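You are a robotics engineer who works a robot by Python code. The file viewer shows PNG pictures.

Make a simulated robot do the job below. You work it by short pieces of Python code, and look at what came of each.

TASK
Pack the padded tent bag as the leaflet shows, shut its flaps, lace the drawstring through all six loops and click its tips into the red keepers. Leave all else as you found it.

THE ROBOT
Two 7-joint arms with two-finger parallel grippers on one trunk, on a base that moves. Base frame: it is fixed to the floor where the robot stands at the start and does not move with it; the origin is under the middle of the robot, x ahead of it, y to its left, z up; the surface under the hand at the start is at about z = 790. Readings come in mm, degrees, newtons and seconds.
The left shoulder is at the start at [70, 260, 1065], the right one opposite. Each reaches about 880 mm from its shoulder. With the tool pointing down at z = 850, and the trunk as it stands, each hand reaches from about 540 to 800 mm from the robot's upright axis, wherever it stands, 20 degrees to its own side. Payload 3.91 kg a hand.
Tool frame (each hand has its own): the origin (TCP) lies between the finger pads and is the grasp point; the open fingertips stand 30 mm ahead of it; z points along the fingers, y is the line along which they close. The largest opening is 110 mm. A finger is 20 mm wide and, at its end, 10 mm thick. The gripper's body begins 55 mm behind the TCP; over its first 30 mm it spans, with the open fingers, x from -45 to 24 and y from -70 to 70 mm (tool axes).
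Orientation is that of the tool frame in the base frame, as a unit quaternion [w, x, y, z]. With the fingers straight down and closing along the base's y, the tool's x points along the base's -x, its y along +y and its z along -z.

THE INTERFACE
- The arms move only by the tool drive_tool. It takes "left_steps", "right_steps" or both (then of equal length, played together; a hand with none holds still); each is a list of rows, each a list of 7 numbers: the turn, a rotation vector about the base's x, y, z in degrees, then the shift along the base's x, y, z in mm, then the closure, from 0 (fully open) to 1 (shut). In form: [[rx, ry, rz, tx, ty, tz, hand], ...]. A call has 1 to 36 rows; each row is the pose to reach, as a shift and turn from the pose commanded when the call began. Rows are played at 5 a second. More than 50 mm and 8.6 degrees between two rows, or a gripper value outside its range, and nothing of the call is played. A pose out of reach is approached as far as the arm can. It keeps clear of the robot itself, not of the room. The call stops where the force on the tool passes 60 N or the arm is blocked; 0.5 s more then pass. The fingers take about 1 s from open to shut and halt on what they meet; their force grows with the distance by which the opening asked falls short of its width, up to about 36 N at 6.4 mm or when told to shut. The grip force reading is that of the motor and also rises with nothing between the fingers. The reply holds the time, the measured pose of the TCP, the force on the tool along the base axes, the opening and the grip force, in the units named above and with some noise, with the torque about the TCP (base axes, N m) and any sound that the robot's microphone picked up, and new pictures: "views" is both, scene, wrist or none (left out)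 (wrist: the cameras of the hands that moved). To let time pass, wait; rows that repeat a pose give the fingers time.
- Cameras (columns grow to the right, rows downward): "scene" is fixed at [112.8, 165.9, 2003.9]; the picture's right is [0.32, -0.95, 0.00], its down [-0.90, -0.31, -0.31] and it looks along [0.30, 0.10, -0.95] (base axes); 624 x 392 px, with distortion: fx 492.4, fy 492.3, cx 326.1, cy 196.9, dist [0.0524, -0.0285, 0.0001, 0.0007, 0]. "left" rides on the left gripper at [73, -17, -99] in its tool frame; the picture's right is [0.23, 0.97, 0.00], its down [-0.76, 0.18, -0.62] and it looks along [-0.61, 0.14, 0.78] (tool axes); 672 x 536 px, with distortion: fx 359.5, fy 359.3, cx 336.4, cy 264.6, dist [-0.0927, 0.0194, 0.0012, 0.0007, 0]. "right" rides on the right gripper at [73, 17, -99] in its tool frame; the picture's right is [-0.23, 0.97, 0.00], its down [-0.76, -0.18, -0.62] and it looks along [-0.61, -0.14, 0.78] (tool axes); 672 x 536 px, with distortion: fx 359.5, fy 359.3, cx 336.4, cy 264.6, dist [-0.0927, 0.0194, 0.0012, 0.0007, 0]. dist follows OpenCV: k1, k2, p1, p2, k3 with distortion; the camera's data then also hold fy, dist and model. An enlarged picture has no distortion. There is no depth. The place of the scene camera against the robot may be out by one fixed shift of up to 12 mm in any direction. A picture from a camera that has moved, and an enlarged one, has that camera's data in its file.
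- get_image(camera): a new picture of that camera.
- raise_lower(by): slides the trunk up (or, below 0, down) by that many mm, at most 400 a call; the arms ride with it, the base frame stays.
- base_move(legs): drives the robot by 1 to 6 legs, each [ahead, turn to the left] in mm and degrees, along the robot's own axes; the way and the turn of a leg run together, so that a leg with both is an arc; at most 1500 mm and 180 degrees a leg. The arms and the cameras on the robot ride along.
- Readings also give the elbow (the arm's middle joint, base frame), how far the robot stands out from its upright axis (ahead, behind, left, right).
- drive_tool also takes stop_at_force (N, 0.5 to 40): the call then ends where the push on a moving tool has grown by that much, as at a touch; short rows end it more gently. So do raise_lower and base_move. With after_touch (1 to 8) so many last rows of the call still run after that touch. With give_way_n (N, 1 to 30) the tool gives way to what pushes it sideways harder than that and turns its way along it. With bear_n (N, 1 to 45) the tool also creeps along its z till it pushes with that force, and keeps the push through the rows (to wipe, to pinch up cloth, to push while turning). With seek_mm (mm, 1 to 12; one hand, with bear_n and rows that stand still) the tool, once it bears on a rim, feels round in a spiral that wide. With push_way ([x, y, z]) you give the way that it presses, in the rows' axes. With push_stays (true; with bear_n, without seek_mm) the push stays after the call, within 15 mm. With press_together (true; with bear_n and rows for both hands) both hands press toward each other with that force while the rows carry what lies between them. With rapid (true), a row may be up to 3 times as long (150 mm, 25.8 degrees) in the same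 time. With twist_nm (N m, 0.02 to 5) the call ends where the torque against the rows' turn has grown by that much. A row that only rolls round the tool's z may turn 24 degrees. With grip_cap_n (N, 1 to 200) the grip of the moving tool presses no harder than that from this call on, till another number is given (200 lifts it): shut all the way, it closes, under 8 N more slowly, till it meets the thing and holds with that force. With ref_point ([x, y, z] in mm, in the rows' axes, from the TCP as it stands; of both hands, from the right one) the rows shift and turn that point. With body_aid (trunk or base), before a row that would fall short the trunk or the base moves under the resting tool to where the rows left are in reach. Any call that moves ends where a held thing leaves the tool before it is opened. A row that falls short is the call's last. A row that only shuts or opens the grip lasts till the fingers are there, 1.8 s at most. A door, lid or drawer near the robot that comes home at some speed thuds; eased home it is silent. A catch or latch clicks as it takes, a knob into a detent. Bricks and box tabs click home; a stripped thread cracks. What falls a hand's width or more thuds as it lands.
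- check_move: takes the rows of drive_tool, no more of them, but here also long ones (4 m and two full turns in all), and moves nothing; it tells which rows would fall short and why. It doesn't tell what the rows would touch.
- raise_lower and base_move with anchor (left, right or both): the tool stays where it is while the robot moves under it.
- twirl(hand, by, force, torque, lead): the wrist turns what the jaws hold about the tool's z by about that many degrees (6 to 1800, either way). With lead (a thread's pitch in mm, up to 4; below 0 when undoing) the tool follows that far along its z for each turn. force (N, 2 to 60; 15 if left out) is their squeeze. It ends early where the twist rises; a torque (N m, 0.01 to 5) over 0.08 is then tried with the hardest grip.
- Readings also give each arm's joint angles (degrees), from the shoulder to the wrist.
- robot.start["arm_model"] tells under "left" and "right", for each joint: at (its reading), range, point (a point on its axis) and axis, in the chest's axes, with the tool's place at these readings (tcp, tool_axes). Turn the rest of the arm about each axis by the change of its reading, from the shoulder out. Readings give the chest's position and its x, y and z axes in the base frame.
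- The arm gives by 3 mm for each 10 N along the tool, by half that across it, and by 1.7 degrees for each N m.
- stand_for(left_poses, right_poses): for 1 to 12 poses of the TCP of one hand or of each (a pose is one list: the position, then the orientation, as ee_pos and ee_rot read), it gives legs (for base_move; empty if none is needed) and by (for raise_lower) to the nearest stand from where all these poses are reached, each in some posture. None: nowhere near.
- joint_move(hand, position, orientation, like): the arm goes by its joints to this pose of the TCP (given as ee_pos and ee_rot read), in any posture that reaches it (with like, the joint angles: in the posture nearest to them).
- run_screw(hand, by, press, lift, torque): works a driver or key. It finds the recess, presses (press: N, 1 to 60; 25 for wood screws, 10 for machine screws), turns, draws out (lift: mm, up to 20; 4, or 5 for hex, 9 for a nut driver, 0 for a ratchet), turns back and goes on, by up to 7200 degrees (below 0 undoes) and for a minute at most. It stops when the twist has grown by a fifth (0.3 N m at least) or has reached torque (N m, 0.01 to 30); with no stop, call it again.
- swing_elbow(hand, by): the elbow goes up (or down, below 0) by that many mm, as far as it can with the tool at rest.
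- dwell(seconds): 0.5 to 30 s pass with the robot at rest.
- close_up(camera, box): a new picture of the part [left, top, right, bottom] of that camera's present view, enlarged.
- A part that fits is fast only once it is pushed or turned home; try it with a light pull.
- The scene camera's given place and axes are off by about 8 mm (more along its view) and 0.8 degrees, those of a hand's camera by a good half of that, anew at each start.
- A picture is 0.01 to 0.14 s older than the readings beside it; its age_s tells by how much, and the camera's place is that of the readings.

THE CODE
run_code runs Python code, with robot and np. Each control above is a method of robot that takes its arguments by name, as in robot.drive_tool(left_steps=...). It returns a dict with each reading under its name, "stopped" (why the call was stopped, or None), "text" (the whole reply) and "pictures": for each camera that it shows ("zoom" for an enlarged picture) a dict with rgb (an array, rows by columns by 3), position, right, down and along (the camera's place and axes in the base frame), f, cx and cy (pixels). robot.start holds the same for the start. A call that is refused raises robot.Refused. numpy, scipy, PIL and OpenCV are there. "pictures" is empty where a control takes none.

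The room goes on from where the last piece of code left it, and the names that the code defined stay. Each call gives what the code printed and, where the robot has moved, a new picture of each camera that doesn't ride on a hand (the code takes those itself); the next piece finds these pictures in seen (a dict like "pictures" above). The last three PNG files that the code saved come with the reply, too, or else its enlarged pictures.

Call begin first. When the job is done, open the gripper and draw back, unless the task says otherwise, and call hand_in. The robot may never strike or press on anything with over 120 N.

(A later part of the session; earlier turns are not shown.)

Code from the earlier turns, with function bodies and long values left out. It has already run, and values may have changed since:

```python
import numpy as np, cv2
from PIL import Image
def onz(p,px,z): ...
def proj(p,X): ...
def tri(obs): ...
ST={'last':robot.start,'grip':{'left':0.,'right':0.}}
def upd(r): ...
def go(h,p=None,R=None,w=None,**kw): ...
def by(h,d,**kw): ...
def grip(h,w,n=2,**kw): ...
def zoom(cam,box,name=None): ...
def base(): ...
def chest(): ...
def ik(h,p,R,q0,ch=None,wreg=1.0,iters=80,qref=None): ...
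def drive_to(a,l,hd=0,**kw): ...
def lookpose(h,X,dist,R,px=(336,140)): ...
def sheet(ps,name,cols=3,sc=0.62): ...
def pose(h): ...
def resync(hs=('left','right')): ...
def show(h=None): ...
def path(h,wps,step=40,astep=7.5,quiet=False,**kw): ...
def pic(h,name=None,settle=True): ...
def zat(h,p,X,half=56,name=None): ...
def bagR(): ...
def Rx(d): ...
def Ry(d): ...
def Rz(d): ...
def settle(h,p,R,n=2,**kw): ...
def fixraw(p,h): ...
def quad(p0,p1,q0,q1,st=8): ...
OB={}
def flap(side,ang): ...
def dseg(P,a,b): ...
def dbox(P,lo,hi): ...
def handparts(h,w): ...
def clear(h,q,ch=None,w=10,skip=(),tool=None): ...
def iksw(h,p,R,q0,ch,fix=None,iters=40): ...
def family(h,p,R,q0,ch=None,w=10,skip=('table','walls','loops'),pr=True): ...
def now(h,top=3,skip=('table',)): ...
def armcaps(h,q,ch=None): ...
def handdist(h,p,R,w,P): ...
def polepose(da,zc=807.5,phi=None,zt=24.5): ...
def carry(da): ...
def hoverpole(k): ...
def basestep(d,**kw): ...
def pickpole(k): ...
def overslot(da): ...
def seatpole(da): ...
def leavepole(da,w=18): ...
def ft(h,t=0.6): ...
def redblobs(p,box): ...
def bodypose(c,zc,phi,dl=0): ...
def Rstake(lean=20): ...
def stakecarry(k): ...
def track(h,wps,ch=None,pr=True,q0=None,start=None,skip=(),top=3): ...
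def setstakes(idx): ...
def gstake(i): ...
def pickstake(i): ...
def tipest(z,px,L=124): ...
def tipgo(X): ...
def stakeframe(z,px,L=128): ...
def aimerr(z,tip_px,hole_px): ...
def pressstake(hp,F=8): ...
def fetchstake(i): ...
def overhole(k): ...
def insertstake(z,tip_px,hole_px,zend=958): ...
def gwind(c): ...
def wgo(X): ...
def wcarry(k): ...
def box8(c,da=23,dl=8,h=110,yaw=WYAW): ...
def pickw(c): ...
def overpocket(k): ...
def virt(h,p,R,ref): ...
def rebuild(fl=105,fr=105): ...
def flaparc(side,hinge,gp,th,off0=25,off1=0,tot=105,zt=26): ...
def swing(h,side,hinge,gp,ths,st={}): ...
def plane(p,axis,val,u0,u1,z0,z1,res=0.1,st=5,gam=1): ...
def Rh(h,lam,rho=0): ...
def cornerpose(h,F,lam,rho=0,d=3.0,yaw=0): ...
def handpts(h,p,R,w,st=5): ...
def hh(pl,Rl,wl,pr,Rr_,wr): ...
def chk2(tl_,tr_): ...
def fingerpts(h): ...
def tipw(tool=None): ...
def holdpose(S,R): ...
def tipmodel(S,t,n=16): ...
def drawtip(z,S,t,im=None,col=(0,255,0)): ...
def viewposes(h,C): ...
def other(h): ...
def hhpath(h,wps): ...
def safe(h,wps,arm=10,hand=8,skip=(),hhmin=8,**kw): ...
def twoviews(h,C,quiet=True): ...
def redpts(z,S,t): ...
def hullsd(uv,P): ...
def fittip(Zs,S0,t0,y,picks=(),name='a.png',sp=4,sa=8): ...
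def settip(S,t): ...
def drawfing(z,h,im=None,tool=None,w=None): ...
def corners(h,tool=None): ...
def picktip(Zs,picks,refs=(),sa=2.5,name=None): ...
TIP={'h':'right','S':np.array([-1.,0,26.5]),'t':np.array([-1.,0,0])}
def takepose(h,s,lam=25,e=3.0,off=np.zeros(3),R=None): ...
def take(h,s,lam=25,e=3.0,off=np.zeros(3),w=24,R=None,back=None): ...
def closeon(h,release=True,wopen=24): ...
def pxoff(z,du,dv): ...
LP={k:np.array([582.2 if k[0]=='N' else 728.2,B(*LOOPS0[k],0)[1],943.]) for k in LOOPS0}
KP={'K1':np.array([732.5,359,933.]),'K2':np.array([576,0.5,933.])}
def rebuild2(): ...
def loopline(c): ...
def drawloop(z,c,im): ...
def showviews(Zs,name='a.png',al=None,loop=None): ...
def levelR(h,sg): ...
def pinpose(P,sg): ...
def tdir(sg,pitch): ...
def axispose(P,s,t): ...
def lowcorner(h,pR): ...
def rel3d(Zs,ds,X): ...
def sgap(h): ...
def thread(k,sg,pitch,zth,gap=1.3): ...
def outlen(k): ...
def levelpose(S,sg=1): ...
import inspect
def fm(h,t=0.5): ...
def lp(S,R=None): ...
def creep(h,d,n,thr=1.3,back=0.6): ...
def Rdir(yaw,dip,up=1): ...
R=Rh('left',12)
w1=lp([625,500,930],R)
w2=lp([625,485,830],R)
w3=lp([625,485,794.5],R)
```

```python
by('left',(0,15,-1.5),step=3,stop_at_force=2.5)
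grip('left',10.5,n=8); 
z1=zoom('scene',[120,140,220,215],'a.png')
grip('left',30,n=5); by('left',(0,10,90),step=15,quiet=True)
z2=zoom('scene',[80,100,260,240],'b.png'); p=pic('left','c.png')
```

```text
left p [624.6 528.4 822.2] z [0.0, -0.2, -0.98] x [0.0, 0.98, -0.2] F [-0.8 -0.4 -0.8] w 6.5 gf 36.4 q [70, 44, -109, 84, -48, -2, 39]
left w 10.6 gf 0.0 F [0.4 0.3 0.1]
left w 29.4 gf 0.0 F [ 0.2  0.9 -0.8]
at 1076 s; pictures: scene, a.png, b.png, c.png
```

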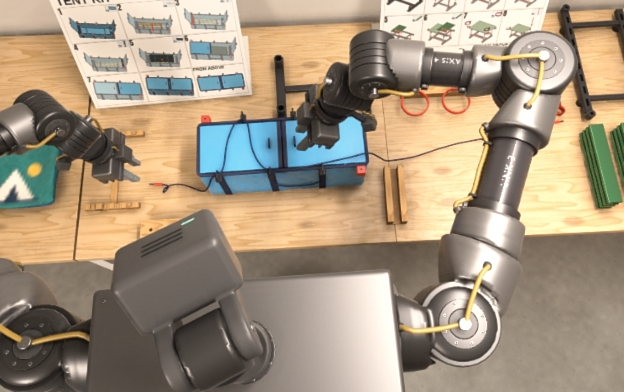

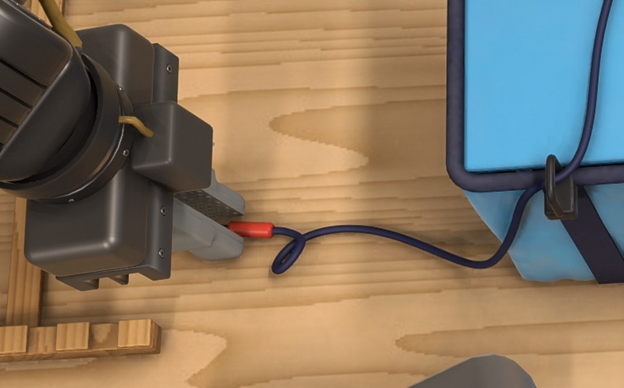

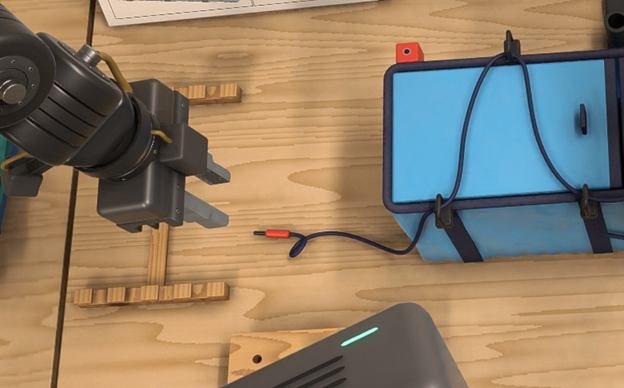

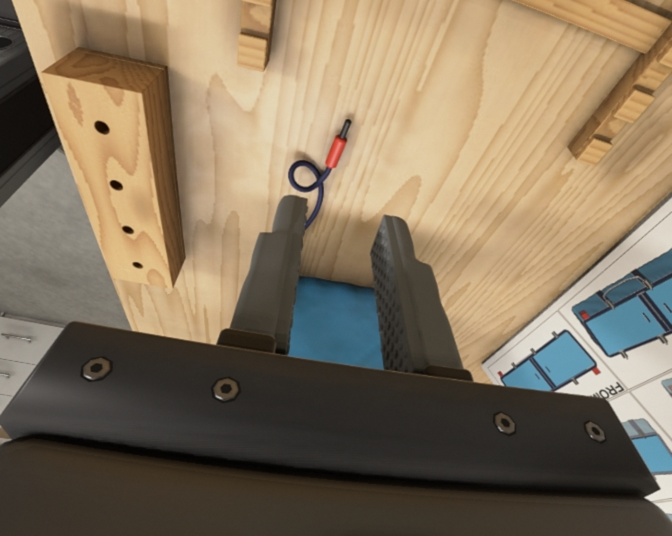

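```python
safe('left',[(np.array([590,450,1080.]),Rh('left',20),30)],quiet=True)
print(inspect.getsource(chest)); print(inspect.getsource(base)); base()
print({k:v for k,v in ST['last'].items() if 'stands' in k or 'robot' in k})
c,Rch=chest()
def reach(h,pR,ch,q0=None):
    q0=np.array(q0 if q0 is not None else ([82,30,-100,90,-55,5,60] if h=='left' else [85,10,-100,90,-55,0,80]),float)
    q,e,m,el=ik(h,pR[0],pR[1],q0,ch); return round(float(e),1),round(m),int(q[3])
for (ba,bl,dz) in [(130,203,0),(130,80,0),(150,80,0),(150,60,0),(130,80,-100)]:
    ch=(c+np.array([ba-130.6,bl-202.9,dz]),Rch); out=[]
    for k in ('F2','N3','F3'):
        out.append((k,reach('left',cornerpose('left',LP[k]+[0,3,3],15),ch),reach('left',cornerpose('left',LP[k]+[0,3,3],25),ch),reach('right',cornerpose('right',LP[k]+[0,-3,3],25),ch),reach('right',viewposes('right',LP[k])[0],ch)))
    print(ba,bl,dz,out,'tipB',reach('right',cornerpose('right',[675,-560,794],15),ch))
```

```text
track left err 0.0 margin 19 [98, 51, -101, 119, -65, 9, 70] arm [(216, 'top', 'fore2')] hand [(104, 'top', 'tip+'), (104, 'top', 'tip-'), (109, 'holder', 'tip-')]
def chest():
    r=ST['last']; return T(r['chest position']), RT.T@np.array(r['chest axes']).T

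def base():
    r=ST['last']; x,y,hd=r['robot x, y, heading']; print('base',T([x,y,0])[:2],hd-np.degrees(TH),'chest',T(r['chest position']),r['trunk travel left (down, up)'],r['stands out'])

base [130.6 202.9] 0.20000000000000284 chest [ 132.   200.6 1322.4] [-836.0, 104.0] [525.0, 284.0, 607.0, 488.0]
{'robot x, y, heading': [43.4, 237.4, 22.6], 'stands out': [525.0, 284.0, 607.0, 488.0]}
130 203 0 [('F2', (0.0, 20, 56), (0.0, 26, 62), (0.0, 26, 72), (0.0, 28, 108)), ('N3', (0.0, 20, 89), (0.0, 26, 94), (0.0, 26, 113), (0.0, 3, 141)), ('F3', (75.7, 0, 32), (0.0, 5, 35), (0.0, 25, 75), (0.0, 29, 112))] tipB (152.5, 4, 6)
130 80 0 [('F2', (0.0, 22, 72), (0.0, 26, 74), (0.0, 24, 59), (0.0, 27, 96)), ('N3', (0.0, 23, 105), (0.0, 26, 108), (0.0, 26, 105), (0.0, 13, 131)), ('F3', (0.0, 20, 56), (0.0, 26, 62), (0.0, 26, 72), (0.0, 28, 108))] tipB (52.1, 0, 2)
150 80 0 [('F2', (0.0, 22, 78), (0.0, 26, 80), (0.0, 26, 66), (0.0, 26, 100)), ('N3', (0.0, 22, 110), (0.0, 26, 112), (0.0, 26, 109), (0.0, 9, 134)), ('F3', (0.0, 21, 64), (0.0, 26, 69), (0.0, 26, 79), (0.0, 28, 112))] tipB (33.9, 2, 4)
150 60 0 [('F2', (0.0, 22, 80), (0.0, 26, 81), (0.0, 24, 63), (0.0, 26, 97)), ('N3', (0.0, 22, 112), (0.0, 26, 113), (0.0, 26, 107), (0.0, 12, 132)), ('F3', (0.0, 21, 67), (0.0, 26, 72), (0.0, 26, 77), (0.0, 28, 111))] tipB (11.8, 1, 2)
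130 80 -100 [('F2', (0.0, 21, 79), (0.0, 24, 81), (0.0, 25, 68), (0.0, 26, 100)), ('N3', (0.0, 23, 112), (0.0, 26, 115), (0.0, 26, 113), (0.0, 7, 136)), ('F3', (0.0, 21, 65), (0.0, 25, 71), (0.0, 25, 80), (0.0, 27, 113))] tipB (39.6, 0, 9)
at 1077 s; pictures: scene
```

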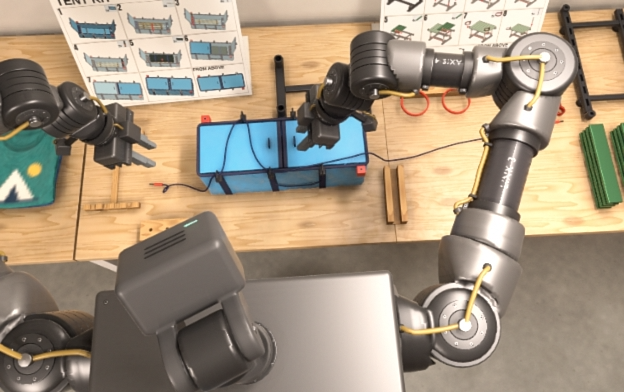

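```python
for (ba,bl,dz) in [(150,40,0),(150,10,0),(150,-20,0),(150,10,-100),(160,20,-50)]:
    ch=(c+np.array([ba-130.6,bl-202.9,dz]),Rch); out=[]
    for k in ('F2','N3','F3'):
        out.append((k,reach('left',cornerpose('left',LP[k]+[0,3,3],15),ch),reach('right',cornerpose('right',LP[k]+[0,-3,3],25),ch),reach('right',viewposes('right',LP[k])[0],ch)))
    print(ba,bl,dz,out,'tipB',reach('right',cornerpose('right',[675,-560,794],3),ch),'pull',reach('right',cornerpose('right',[560,-510,1000],15),ch))
```

```text
150 40 0 [('F2', (0.0, 22, 81), (0.0, 20, 59), (0.0, 26, 94)), ('N3', (0.0, 22, 113), (0.0, 26, 105), (0.0, 15, 129)), ('F3', (0.0, 22, 70), (0.0, 26, 76), (0.0, 27, 109))] tipB (0.0, 22, 24) pull (0.0, 6, 89)
150 10 0 [('F2', (0.0, 22, 82), (0.0, 15, 52), (0.0, 22, 89)), ('N3', (0.0, 22, 115), (0.0, 26, 102), (0.0, 19, 124)), ('F3', (0.0, 22, 74), (0.0, 26, 73), (0.0, 27, 106))] tipB (0.0, 22, 34) pull (0.0, 8, 95)
150 -20 0 [('F2', (0.0, 21, 82), (0.0, 9, 44), (0.0, 17, 84)), ('N3', (0.0, 22, 117), (0.0, 26, 97), (0.0, 18, 120)), ('F3', (0.0, 22, 77), (0.0, 26, 69), (0.0, 27, 103))] tipB (0.0, 22, 44) pull (0.0, 9, 101)
150 10 -100 [('F2', (0.0, 20, 89), (0.0, 17, 62), (0.0, 22, 94)), ('N3', (0.0, 21, 122), (0.0, 26, 109), (0.0, 14, 130)), ('F3', (0.0, 22, 81), (0.0, 25, 81), (0.0, 26, 111))] tipB (0.0, 16, 56) pull (14.6, 0, 98)
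160 20 -50 [('F2', (0.0, 21, 89), (0.0, 19, 64), (0.0, 23, 96)), ('N3', (0.0, 22, 121), (0.0, 26, 109), (0.0, 13, 131)), ('F3', (0.0, 22, 80), (0.0, 26, 82), (0.0, 27, 112))] tipB (0.0, 19, 49) pull (0.0, 0, 97)
at 1077 s; pictures: none, as the robot has not moved
```

```python
safe('right',[(np.array([580,100,1100.]),Rh('right',20),30)],quiet=True)
r=upd(robot.base_move(legs=[[-130,0]])); print(r['stopped'])
drive_to(150,15); r=upd(robot.dwell(seconds=1)); resync(); base(); show()
```

```text
track right err 0.0 margin 23 [101, 30, -100, 121, -61, 5, 93] arm [(270, 'loops', 'fore2')] hand [(111, 'loops', 'tip+'), (111, 'loops', 'tip-'), (123, 'tabs', 'tip-')]
None
[[0, -50.91588989914962], [237.47521496148536, 0], [0, 50.91588989914962]]
None
base [153.1  16.2] 0.5 chest [ 153.3   17.3 1321.4] [-832.0, 108.0] [515.0, 284.0, 608.0, 488.0]
base [153.1  16.2] 0.5 chest [ 153.3   16.7 1321.4] [-832.0, 108.0] [515.0, 284.0, 607.0, 488.0]
left p [ 609.8  269.7 1080.8] z [0.0, -0.34, -0.94] x [-0.01, 0.94, -0.34] F [-0.6  0.8 -0.6] w 29.4 gf 0.0 q [98, 52, -99, 119, -66, 10, 69]
right p [ 601.9  -80.4 1100.2] z [0.0, 0.34, -0.94] x [0.01, -0.94, -0.34] F [-0.9 -0.3 -0.3] w 29.4 gf 0.0 q [99, 30, -97, 120, -64, 5, 92]
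at 1088 s; pictures: scene
```

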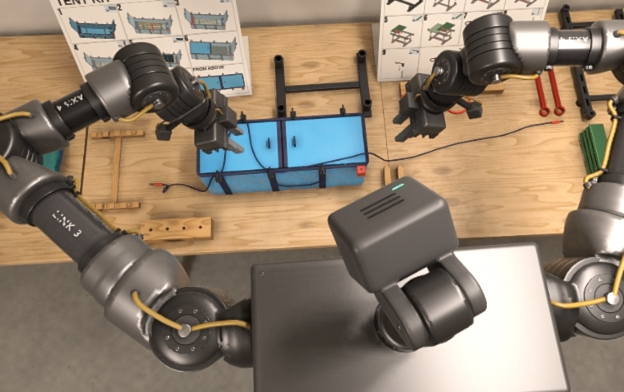

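```python
z=zoom('scene',[500,80,620,170],'b.png')
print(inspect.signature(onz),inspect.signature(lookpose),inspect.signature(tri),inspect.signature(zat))
R=Rh('right',0); 
safe('right',[(np.array([650,-350,1050.]),Rh('right',5),30),(np.array([670,-535,930.]),R,40)],quiet=True)
p1=pic('right','a.png'); show('right')
```

```text
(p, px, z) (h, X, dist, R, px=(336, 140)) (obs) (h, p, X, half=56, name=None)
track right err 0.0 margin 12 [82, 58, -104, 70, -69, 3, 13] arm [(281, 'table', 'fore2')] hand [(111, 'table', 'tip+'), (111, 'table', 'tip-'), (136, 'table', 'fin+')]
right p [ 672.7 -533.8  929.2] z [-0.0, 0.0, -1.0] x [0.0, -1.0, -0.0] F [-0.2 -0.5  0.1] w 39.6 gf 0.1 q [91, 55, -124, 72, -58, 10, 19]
at 1092 s; pictures: scene, b.png, a.png
```

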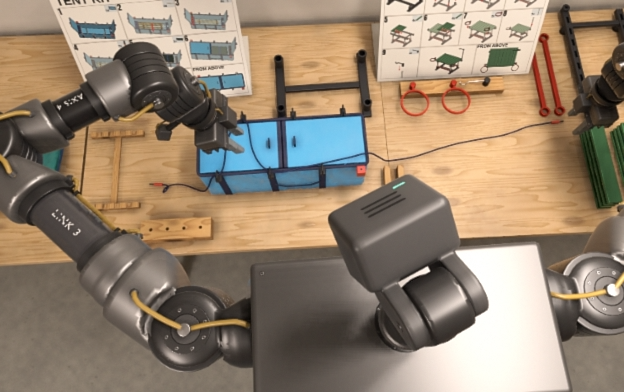

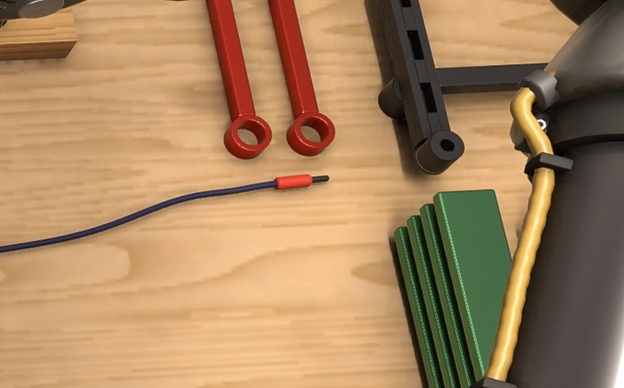

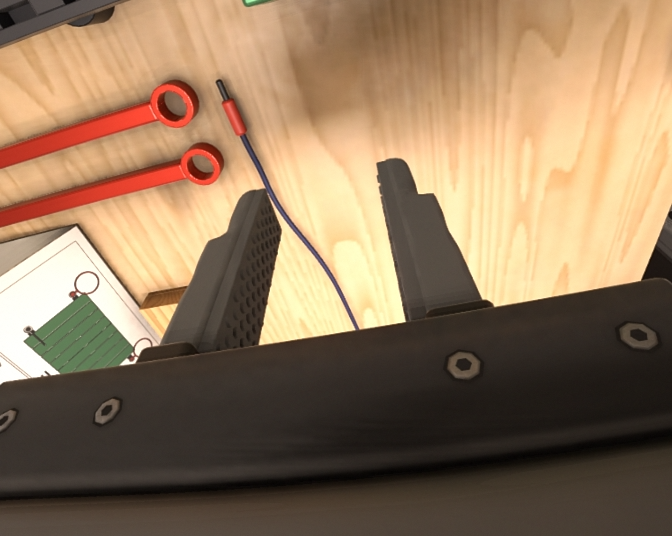

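```python
for nm,px,zz in [('pin end',(219,80),793),('sleeve front',(227,101),794),('rear',(241,134),794),('cord',(258,165),792),('cord',(275,203),792),('cord',(300,235),792),('cord',(330,275),792),('cord',(356,328),792),('ring1 edge',(198,103),805),('ring2 edge',(223,163),805),('ring1 edge',(198,103),795),('ring2 edge',(223,163),795)]:
    print(nm,onz(p1,px,zz))
```

```text
pin end [ 729.1 -569.2  793. ]
sleeve front [ 728.8 -557.   794. ]
rear [ 728.2 -536.   794. ]
cord [ 725.7 -513.   792. ]
cord [ 724.2 -482.8  792. ]
cord [ 714.8 -452.   792. ]
cord [ 702.3 -407.7  792. ]
cord [ 694.4 -337.5  792. ]
ring1 edge [ 741.9 -562.3  805. ]
ring2 edge [ 742.7 -524.5  805. ]
ring1 edge [ 746.  -560.7  795. ]
ring2 edge [ 746.8 -521.2  795. ]
at 1092 s; pictures: none, as the robot has not moved
```

```python
def hhtest(lr,ll,rho_r,rho_l,sr=12.5,sl=7,er=3,el=1.2,wl=24):
    S=np.array([600,0,1000.]); t=np.array([0,-1,0.])
    Rr=Rh('right',lr,rho_r); Rl=Rh('left',ll,rho_l)
    pr=S+t*sr-Rr@np.array([-10,0,30-er]); pl=S+t*sl-Rl@np.array([-10,0,30-el])
    d=handdist('left',pl,Rl,wl,handpts('right',pr,Rr,24,6)); k=min(d,key=d.get); return round(float(d[k]),1),k
for lr in (0,5,10,15,20,25):
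    print(lr,[(ll,dr,hhtest(lr,ll,dr,0)) for ll,dr in ((25,0),(30,0),(25,45),(25,60),(25,80))])
print(handparts('left',20))
```

```text
0 [(25, 0, (-10.4, 'back')), (30, 0, (-9.8, 'back')), (25, 45, (0.8, 'body')), (25, 60, (5.1, 'tip-')), (25, 80, (8.2, 'tip-'))]
5 [(25, 0, (-10.0, 'back')), (30, 0, (-5.5, 'back')), (25, 45, (3.1, 'body')), (25, 60, (6.5, 'tip-')), (25, 80, (9.3, 'tip-'))]
10 [(25, 0, (-5.7, 'back')), (30, 0, (-0.8, 'back')), (25, 45, (6.7, 'tip-')), (25, 60, (7.8, 'tip-')), (25, 80, (10.6, 'tip-'))]
15 [(25, 0, (-0.5, 'back')), (30, 0, (4.5, 'tip+')), (25, 45, (7.2, 'tip+')), (25, 60, (8.8, 'tip+')), (25, 80, (11.5, 'tip+'))]
20 [(25, 0, (4.3, 'tip-')), (30, 0, (4.3, 'tip-')), (25, 45, (7.0, 'tip+')), (25, 60, (8.6, 'tip+')), (25, 80, (11.4, 'tip+'))]
25 [(25, 0, (4.1, 'tip+')), (30, 0, (4.0, 'tip+')), (25, 45, (6.8, 'tip+')), (25, 60, (8.5, 'tip+')), (25, 80, (11.3, 'tip+'))]
{'body': ((-24, -54, -105), (24, 54, -55)), 'back': ((-45, -17, -105), (-24, 17, -55)), 'cam': ((58, -39, -135), (103, 5, -90)), 'stalk': ((30, -27, -140), (70, -7, -112)), 'tip+': ((-10, 10.0, 5), (10, 20.0, 30)), 'tip-': ((-10, -20.0, 5), (10, -10.0, 30)), 'fin+': ((-11, 10.0, -55), (11, 25.0, 5)), 'fin-': ((-11, -25.0, -55), (11, -10.0, 5))}
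at 1092 s; pictures: none, as the robot has not moved
```

```python
R=Rh('right',0); C=np.array([724.3,-484,790.])
safe('right',[(C+[0,0,70],R,20)],quiet=True,step=20)
p2=pic('right'); Z=zat('right',p2,C+[0,-20,2],half=110); Image.fromarray(drawfing(Z,'right',Z['rgb'].copy())).save('a.png')
print(proj(Z,C+[0,0,2]),proj(Z,C+[20,-10,2]),proj(Z,C+[-20,-10,2]))
```

```text
track right err 0.0 margin 19 [71, 42, -99, 48, -65, 4, 8] arm [(211, 'leaflet', 'fore2')] hand [(41, 'table', 'tip+'), (41, 'table', 'tip-'), (66, 'table', 'fin+')]
[[377.6 407.5]] [[238.1 377.6]] [[487.  315.4]]
at 1094 s; pictures: scene, a.png
```

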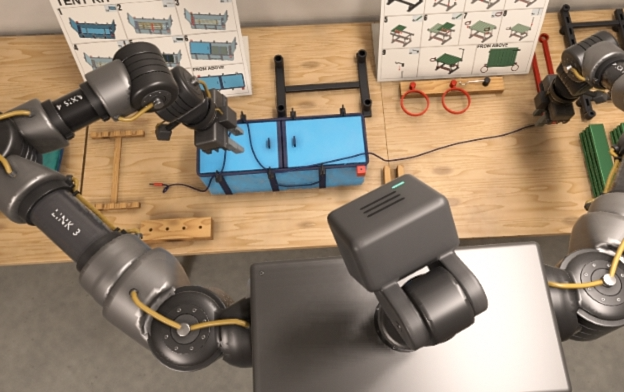

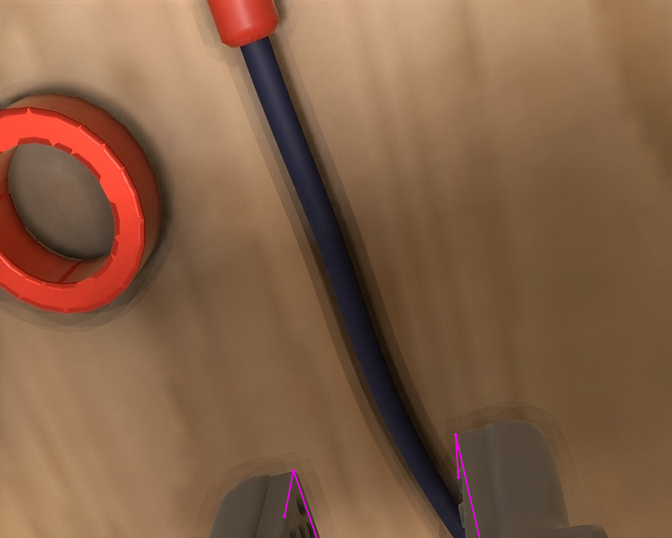

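```python
C=np.array([722.8,-484,790.])
go('right',C+[0,0,36],R,step=12,quiet=True,stop_at_force=4)
r=go('right',C+[0,0,26],R,step=1.5,stop_at_force=2.5); print(fm('right'))
r=grip('right',0,n=5)
by('right',(0,0,8),step=4,quiet=True); print(ST['last']['right_width'])
p2=pic('right','a.png')
```

```text
>> stopped in row 7 (right hand): the force on the tool changed by as much as was asked; the commanded pose now lies on the row's line, as far along as the tool got
STOPPED stopped in row 7 (right hand): the force on the tool changed by as much as was asked; the commanded pose now lies on the row's line, as far along as the tool got
right p [ 724.3 -484.3  820.2] z [0.0, 0.0, -1.0] x [0.0, -1.0, -0.0] F [-0.5  0.1  0.1] w 19.5 gf 0.1 q [74, 37, -123, 45, -49, 18, 19]
[-0.5 -0.4 -0.6]
right w 2.2 gf 36.3 F [-0.8  0.4 -0.1]
2.2
at 1101 s; pictures: scene, a.png
```

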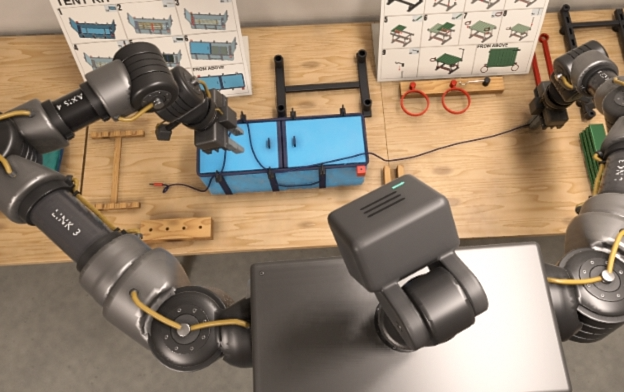

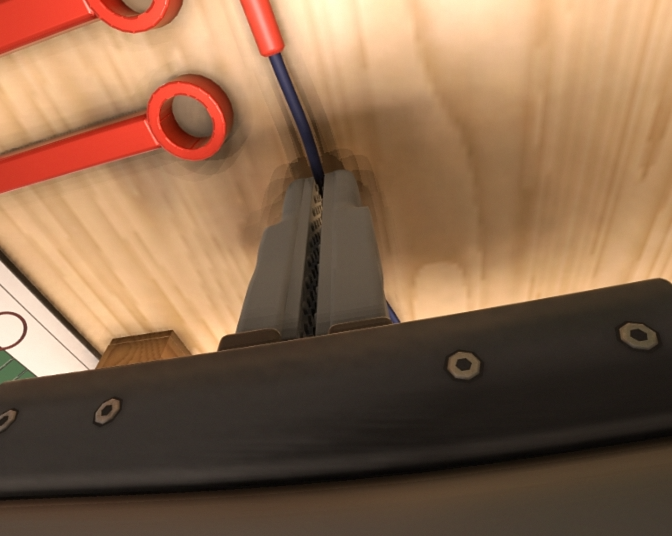

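```python
r=path('right',[(np.array([690,-450,830.]),R,None),(np.array([655,-400,830.]),R,None),(np.array([650,-340,828.]),R,None),(np.array([650,-335,822.]),R,None)],step=10,stop_at_force=4)
grip('right',24,n=4)
safe('right',[(np.array([650,-345,850.]),R,24),(np.array([650,-395,885.]),R,50)],hand=1,quiet=True,step=15)
p1=pic('right','a.png')
```

```text
right p [ 650.3 -336.   821.6] z [0.0, 0.0, -1.0] x [0.0, -1.0, -0.0] F [ 0.5 -0.8  0.2] w 2.2 gf 36.0 q [74, 41, -115, 84, -53, -9, 44]
right w 24.1 gf 0.2 F [-0.6  0.3 -0.1]
track right err 0.0 margin 18 [74, 51, -101, 88, -66, -9, 36] arm [(187, 'table', 'fore2')] hand [(17, 'table', 'tip+'), (17, 'table', 'tip-'), (42, 'table', 'fin+')]
at 1113 s; pictures: scene, a.png
```

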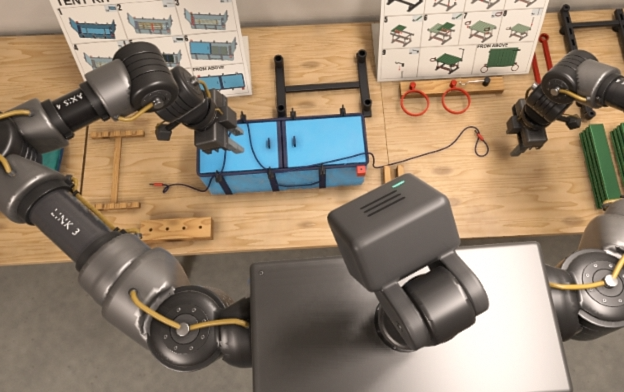

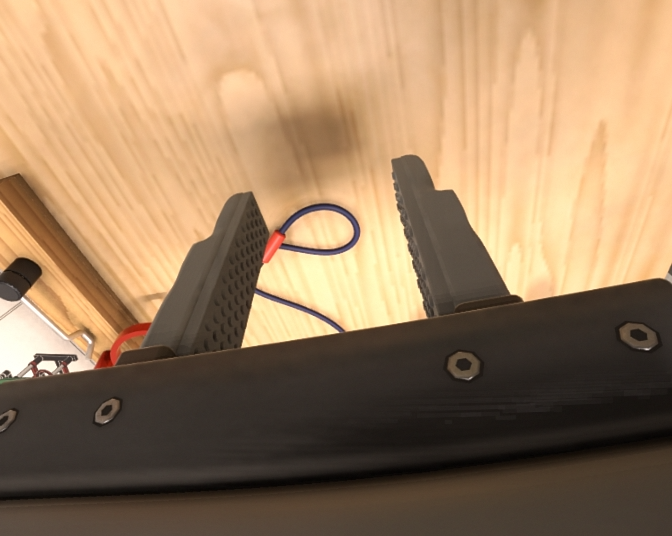

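```python
z=zoom('scene',[440,105,520,175],'b.png')
safe('right',[(np.array([690,-330,890.]),R,70)],quiet=True,step=15)
p1=pic('right','a.png')
```

```text
track right err 0.0 margin 17 [77, 41, -104, 83, -67, -7, 42] arm [(238, 'table', 'fore2')] hand [(68, 'table', 'tip+'), (68, 'table', 'tip-'), (92, 'table', 'fin-')]
at 1115 s; pictures: scene, b.png, a.png
```

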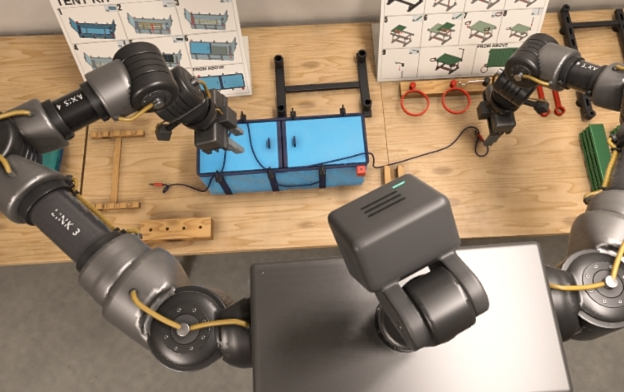

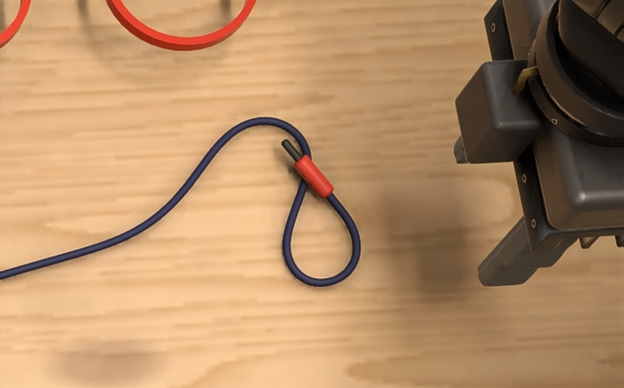

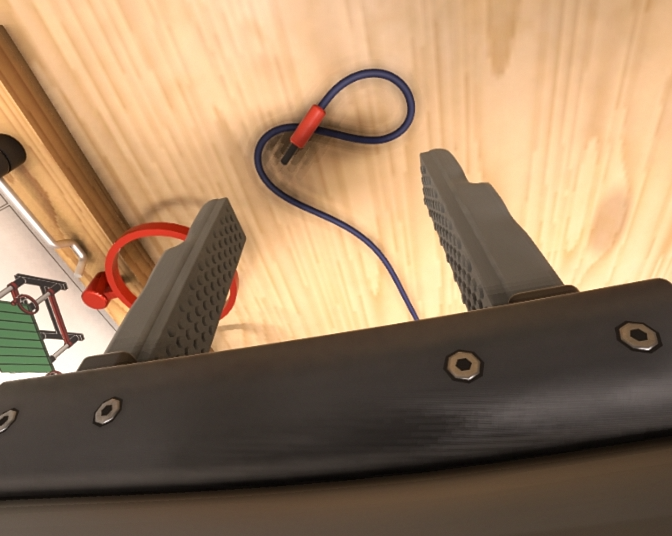

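```python
Z1=zat('right',p1,onz(p1,(307,128),798),half=40)
Pr=onz(p1,(321,107),797); Pp=onz(p1,(283,163),799); print(Pr,Pp,np.linalg.norm(Pp-Pr))
tB=(Pp-Pr)*[1,1,0]; tB/=np.linalg.norm(tB); hd=np.degrees(np.arctan2(tB[1],tB[0])); print(hd)
Rp=Rz(hd+90)@Rh('right',4)
C=Pr+tB*22
t_=track('right',[(C+[0,0,85],Rz(65)@Rh('right',2),40),(C+[0,0,75],Rp,40)])
safe('right',[(C+[0,0,85],Rz(65)@Rh('right',2),40),(C+[0,0,70],Rp,40)],step=15)
p2=pic('right'); Z2=zat('right',p2,Pr+tB*15,half=60)
sheet([Z1['rgb'],Z2['rgb']],'a.png',cols=2,sc=1)
```

```text
[ 689.9 -348.   797. ] [ 716.6 -325.5  799. ] 34.94780672081734
40.127816868309935
track right err 0.0 margin 17 [77, 35, -108, 72, -67, -3, -92] arm [(215, 'leaflet', 'fore2')] hand [(52, 'table', 'tip+'), (52, 'table', 'tip-'), (77, 'table', 'fin+')]
track right err 0.0 margin 17 [76, 35, -107, 71, -67, -3, -92] arm [(213, 'leaflet', 'fore2')] hand [(47, 'table', 'tip+'), (47, 'table', 'tip-'), (72, 'table', 'fin+')]
right p [ 707.8 -332.4  866.8] z [-0.05, -0.04, -1.0] x [0.76, 0.65, -0.07] F [ 0.1 -0.7  0.8] w 39.9 gf 0.1 q [85, 32, -127, 75, -54, 6, -84]
at 1119 s; pictures: scene, a.png
```

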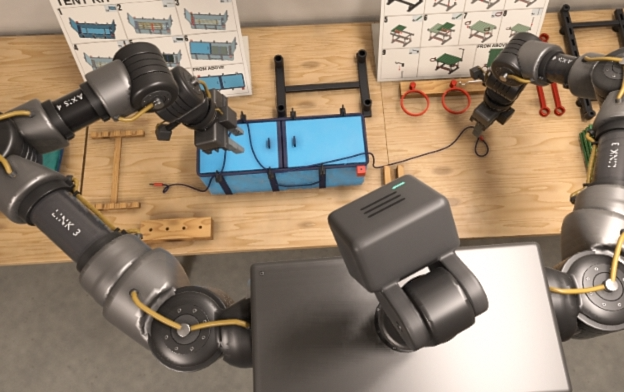

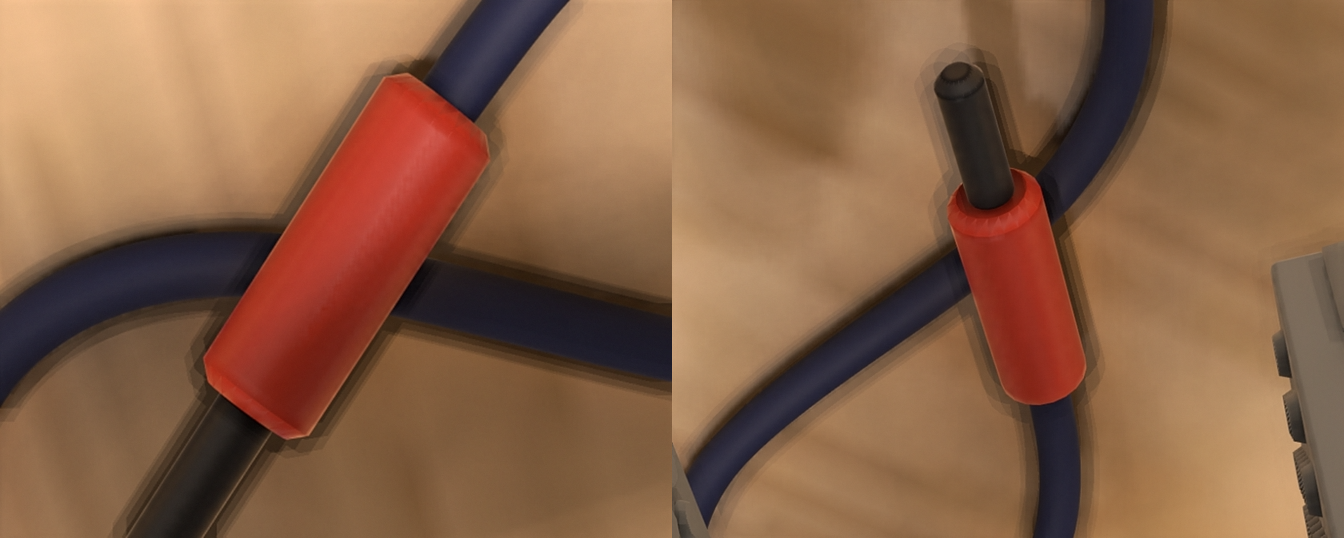

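```python
Ff=tri([(Z1,(246,410)),(Z2,(320,198))]); Rr_=tri([(Z1,(450,102)),(Z2,(374,373))]); print(Ff,Rr_)
```

```text
(array([ 707.4, -333.8,  799.1]), [0.3, 0.3]) (array([ 690.9, -346.9,  791.4]), [0.5, 0.5])
at 1119 s; pictures: none, as the robot has not moved
```

```python
SB=np.array([691.0,-346.8,794.2]); tB=np.array([16.5,13.1,5.9]); tB/=np.linalg.norm(tB); hd=np.degrees(np.arctan2(tB[1],tB[0]))
Rp=Rz(hd+90)@Rh('right',5)
pp=SB+tB*12.5-Rp@np.array([-10,0,30-1.5]); print(pp,lowcorner('right',(pp,Rp)))
go('right',pp+[0,0,12],Rp,20,step=12,quiet=True,stop_at_force=4)
r=go('right',pp,Rp,step=2,stop_at_force=2.5); print(fm('right'))
p2=pic('right'); Z2=zat('right',p2,SB+tB*15,half=80); Image.fromarray(drawfing(Z2,'right',drawtip(Z2,SB,tB,Z2['rgb'].copy()))).save('a.png')
```

```text
[ 710.2 -331.6  825.1] 794.3334779688176
right p [ 710.3 -332.   825.2] z [-0.07, -0.06, -1.0] x [0.78, 0.62, -0.09] F [-0.3  0.2  0.1] w 20.0 gf 0.0 q [80, 27, -128, 65, -52, 8, -84]
[-0.8  0.3 -0.1]
at 1124 s; pictures: scene, a.png
```

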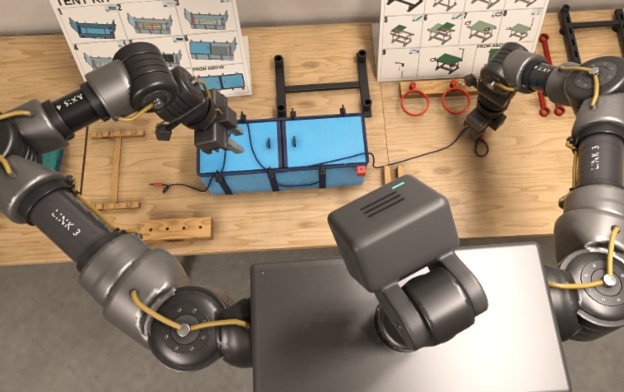

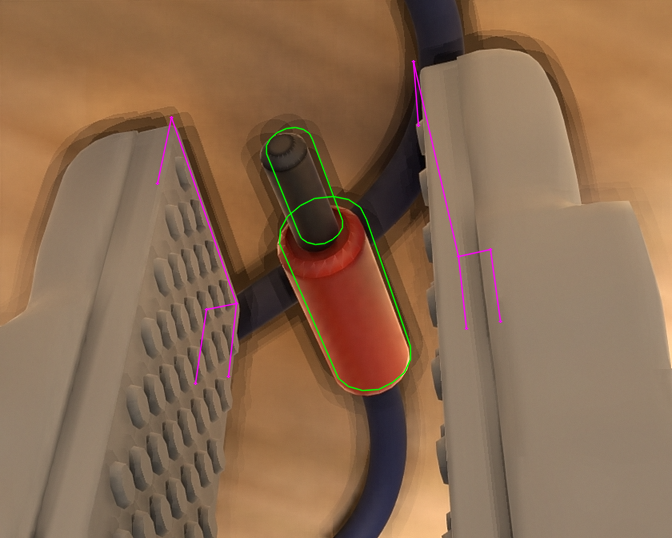

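```python
by('right',(0,0,0.3),quiet=True)
r=grip('right',0,n=5)
p,R=pose('right'); St=R.T@(SB-p); tt=R.T@tB; St[1]=0; tt[1]=0; TIPA=dict(TIP); TIP.update(h='right',S=St,t=tt/np.linalg.norm(tt),off=0); print(TIP)
by('right',(0,0,25),step=5,stop_at_force=4)
p2=pic('right'); Z2=zat('right',p2,tipw()[0]+tipw()[1]*15,half=160); Image.fromarray(drawtip(Z2,*tipw(),Z2['rgb'].copy())).save('a.png')
z=zoom('scene',[440,105,520,175],'b.png')
```

```text
right w 6.5 gf 36.1 F [-0.3 -0.5  0.7]
{'h': 'right', 'S': array([-21.5,   0. ,  33.2]), 't': array([ 0.9,  0. , -0.4]), 'off': 0}
right p [ 711.5 -332.   849.5] z [-0.07, -0.06, -1.0] x [0.78, 0.62, -0.09] F [-0.2  0.2  0.2] w 6.5 gf 35.6 q [82, 29, -127, 70, -55, 8, -83]
at 1128 s; pictures: scene, a.png, b.png
```

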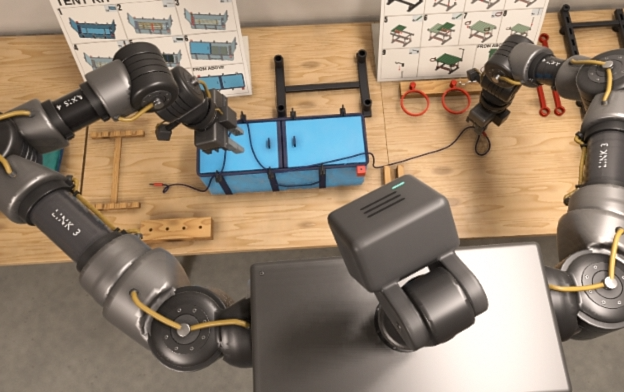

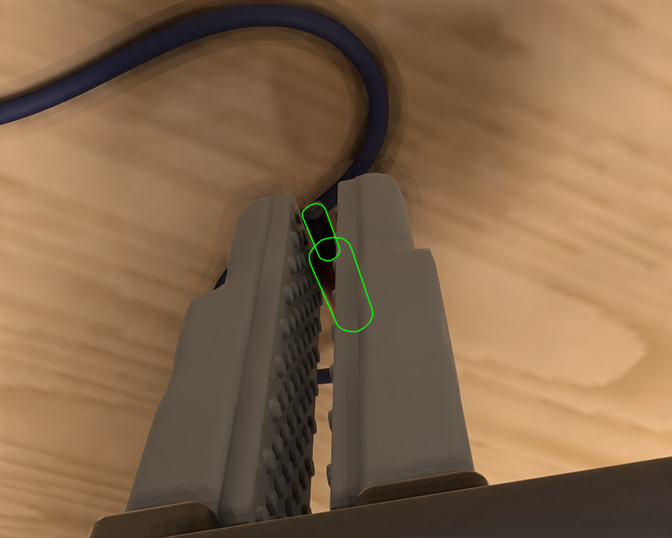

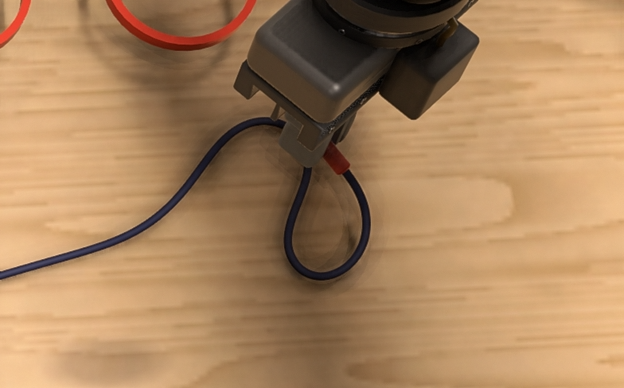

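```python
R=Rh('right',15)
w=[holdpose([670,-380,850],Rz(64)@Rh('right',8)),holdpose([670,-430,880],Rh('right',12)),holdpose([680,-440,960],R)]
safe('right',w,step=12,stop_at_force=4); print(outlen('N2'))
z=zoom('scene',[340,60,580,210],'b.png')
```

```text
track right err 0.0 margin 15 [88, 59, -105, 75, -69, 18, 18] arm [(200, 'leaflet', 'fore2')] hand [(34, 'table', 'tip+'), (34, 'table', 'tip-'), (58, 'table', 'fin-')]
right p [ 678.6 -468.7  985.7] z [0.0, 0.25, -0.97] x [-0.0, -0.97, -0.25] F [ 0.1 -0.3 -1. ] w 6.5 gf 35.9 q [83, 59, -96, 74, -73, 14, 16]
657.4867796385377
at 1137 s; pictures: scene, b.png
```

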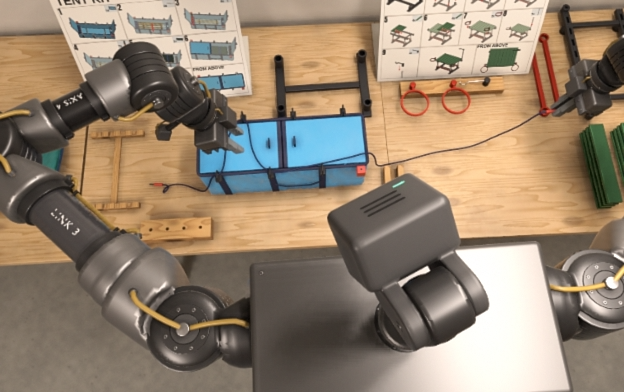

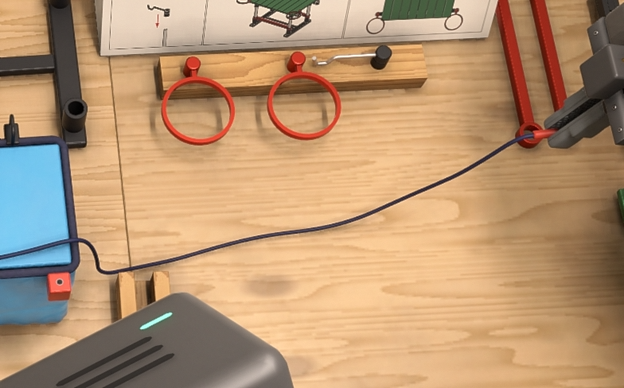

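```python
safe('left',[(np.array([610,320,1090.]),Rh('left',25),30)],quiet=True)
r=safe('right',[holdpose([695,-300,1040],Rh('right',18)),holdpose([690,-100,1070],Rh('right',20)),holdpose([650,30,1050],Rh('right',21)),levelpose([622,110,1010],-1)],step=15,stop_at_force=4)
z=zoom('scene',[260,90,460,215],'b.png')
S,t=tipw(); Za,Zb=twoviews('left',S+t*8); showviews([Za,Zb],'a.png')
```

```text
track left err 0.0 margin 19 [97, 60, -100, 115, -65, 16, 58] arm [(257, 'loops', 'fore2')] hand [(105, 'loops', 'tip-'), (110, 'loops', 'tip+'), (119, 'top', 'tip+')]
track right err 0.0 margin 14 [90, 6, -100, 98, -59, -2, 92] arm [(220, 'loops', 'fore2')] hand [(51, 'loops', 'tip+'), (56, 'loops', 'tip-'), (68, 'top', 'tip+')]
right p [ 623.2   79.4 1033.5] z [-0.0, 0.35, -0.94] x [0.0, -0.94, -0.35] F [ 0.  -0.8 -0.7] w 6.5 gf 36.3 q [87, 6, -96, 97, -64, -4, 90]
hand-hand (13.1, 'tip+')
track left err 0.0 margin 4 [96, 32, -99, 140, -56, -21, 124] arm [(256, 'loops', 'fore2')] hand [(107, 'loops', 'tip+'), (107, 'loops', 'tip-'), (122, 'tabs', 'tip+')]
hand-hand (16.6, 'fin+')
track left err 0.0 margin 8 [88, 39, -97, 115, -59, 2, 74] arm [(210, 'loops', 'fore2')] hand [(59, 'tabs', 'tip+'), (69, 'loops', 'tip-'), (73, 'top', 'tip+')]
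at 1167 s; pictures: scene, b.png, a.png
```

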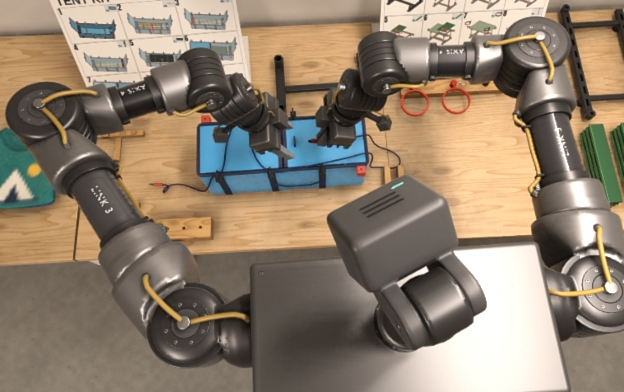

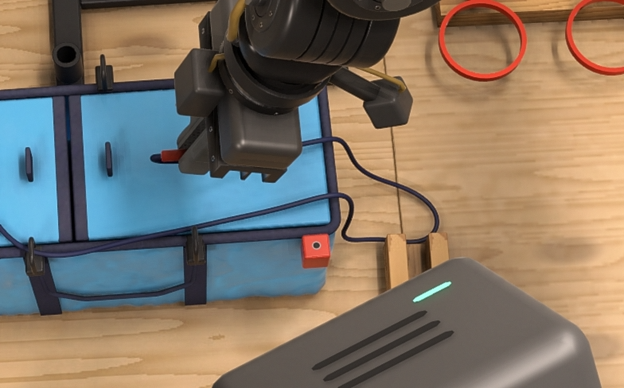

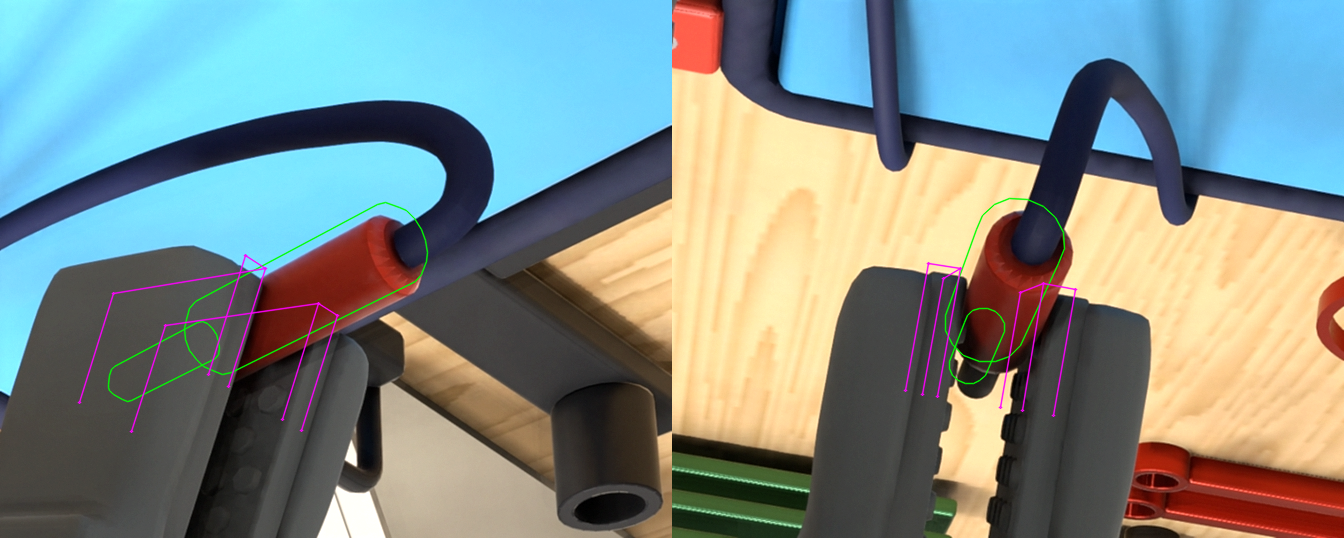

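```python
S,t=tipw(); print(sgap('right'))
off=rel3d([Za,Zb],[(-3,13),(8,12)],S+t*3)
take('left',7,lam=26,e=1.4,off=off); TIP['off']=off
closeon('left'); by('right',(0,-30,15),quiet=True)
print(sgap('left'))
S,t=tipw(); Za,Zb=twoviews('right',S+t*18); showviews([Za,Zb],'a.png')
```

```text
11.895601024070782
rel [ 0.9 -0.9  0.5] resid px [ 0.1  0.7 -0.2 -0.6]
hand-hand (15.9, 'tip+')
track left err 0.0 margin 26 [89, 34, -97, 114, -58, 1, 78] arm [(210, 'loops', 'fore2')] hand [(59, 'tabs', 'tip+'), (67, 'tabs', 'tip-'), (69, 'loops', 'tip-')]
left w 6.6 gf 35.8 F [-2.5  0.5  0.1]
other F [2.5 0.2 0.2] w 6.5
right w 23.7 gf 0.0 F [ 0.6 -0.1 -0.5]
holder w 6.6 TIP [-3.6  0.  25.4] [-0.9, 0.0, 0.44]
7.788890256618271
hand-hand (21.6, 'tip-')
track right err 0.0 margin 19 [97, 5, -98, 125, -59, -23, 138] arm [(248, 'loops', 'fore2')] hand [(77, 'loops', 'tip+'), (80, 'loops', 'tip-'), (93, 'top', 'tip+')]
track right err 0.0 margin 22 [89, 17, -98, 106, -58, -3, 88] arm [(229, 'top', 'fore2')] hand [(74, 'loops', 'tip-'), (74, 'top', 'tip+'), (74, 'top', 'tip-')]
at 1178 s; pictures: scene, a.png
```

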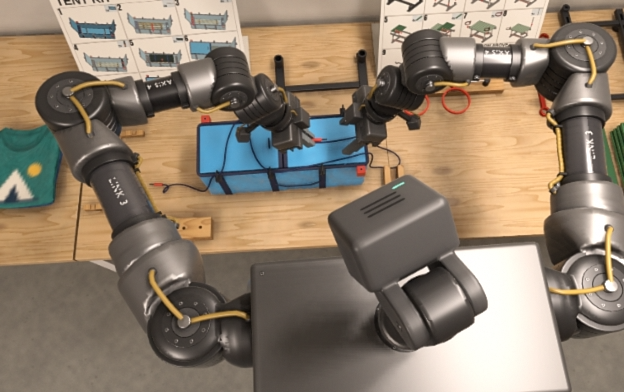

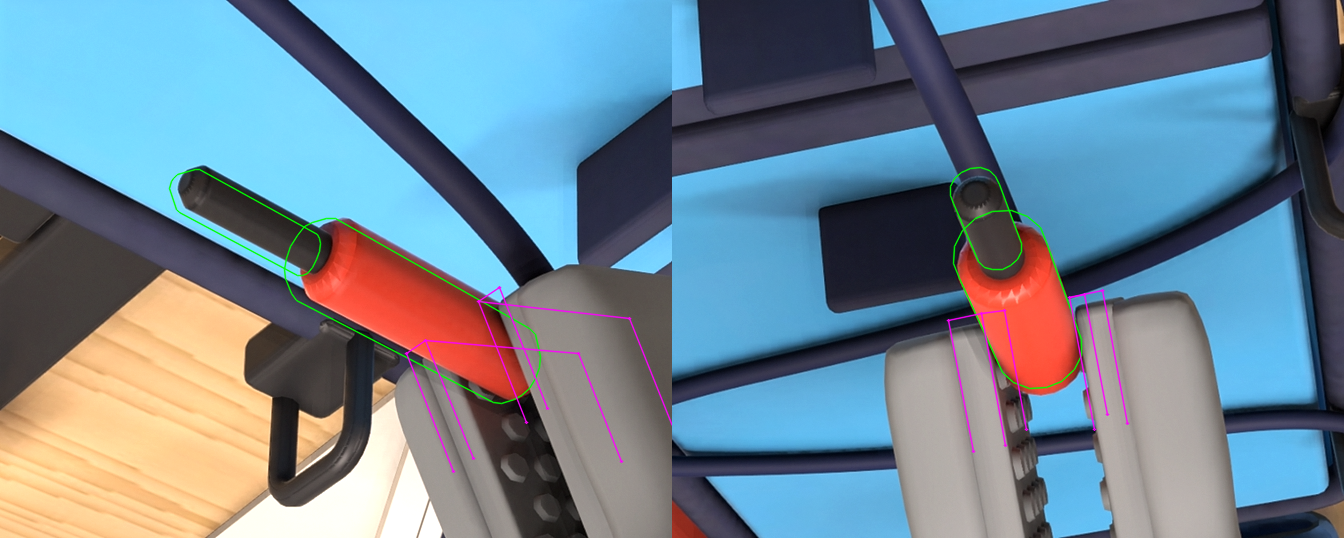

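```python
safe('right',[(np.array([680,0,1085.]),Rh('right',25),30)],quiet=True)
w=[levelpose([608,150,990],-1),levelpose([608,190,968],-1),levelpose([612,184,958],-1)]
safe('left',w,hand=4,step=12,stop_at_force=3)
p=pic('right','a.png')
w=[levelpose([690,181,957],-1)]
safe('left',w,hand=3,step=8,stop_at_force=3)
p=pic('right','b.png')
```

```text
track right err 0.0 margin 25 [95, 19, -98, 97, -58, 8, 82] arm [(242, 'top', 'fore2')] hand [(84, 'loops', 'tip-'), (85, 'top', 'tip+'), (85, 'top', 'tip-')]
track left err 0.0 margin 26 [76, 44, -94, 111, -57, -3, 63] arm [(153, 'loops', 'fore2')] hand [(12, 'loops', 'tip-'), (14, 'top', 'tip+'), (14, 'top', 'tip-')]
left p [612.3 199.1 978.7] z [0.0, -0.44, -0.9] x [-0.0, 0.9, -0.44] F [ 0.7 -0.2 -0.1] w 6.6 gf 35.5 q [81, 43, -102, 112, -52, -2, 64]
track left err 0.0 margin 26 [79, 37, -95, 93, -58, 6, 54] arm [(146, 'loops', 'fore2')] hand [(12, 'tabs', 'tip+'), (13, 'tabs', 'tip-'), (13, 'top', 'tip+')]
left p [690.6 194.9 979. ] z [0.0, -0.44, -0.9] x [-0.0, 0.9, -0.44] F [0.1 0.1 0.7] w 6.6 gf 35.9 q [83, 36, -102, 93, -52, 8, 56]
at 1188 s; pictures: scene, a.png, b.png
```

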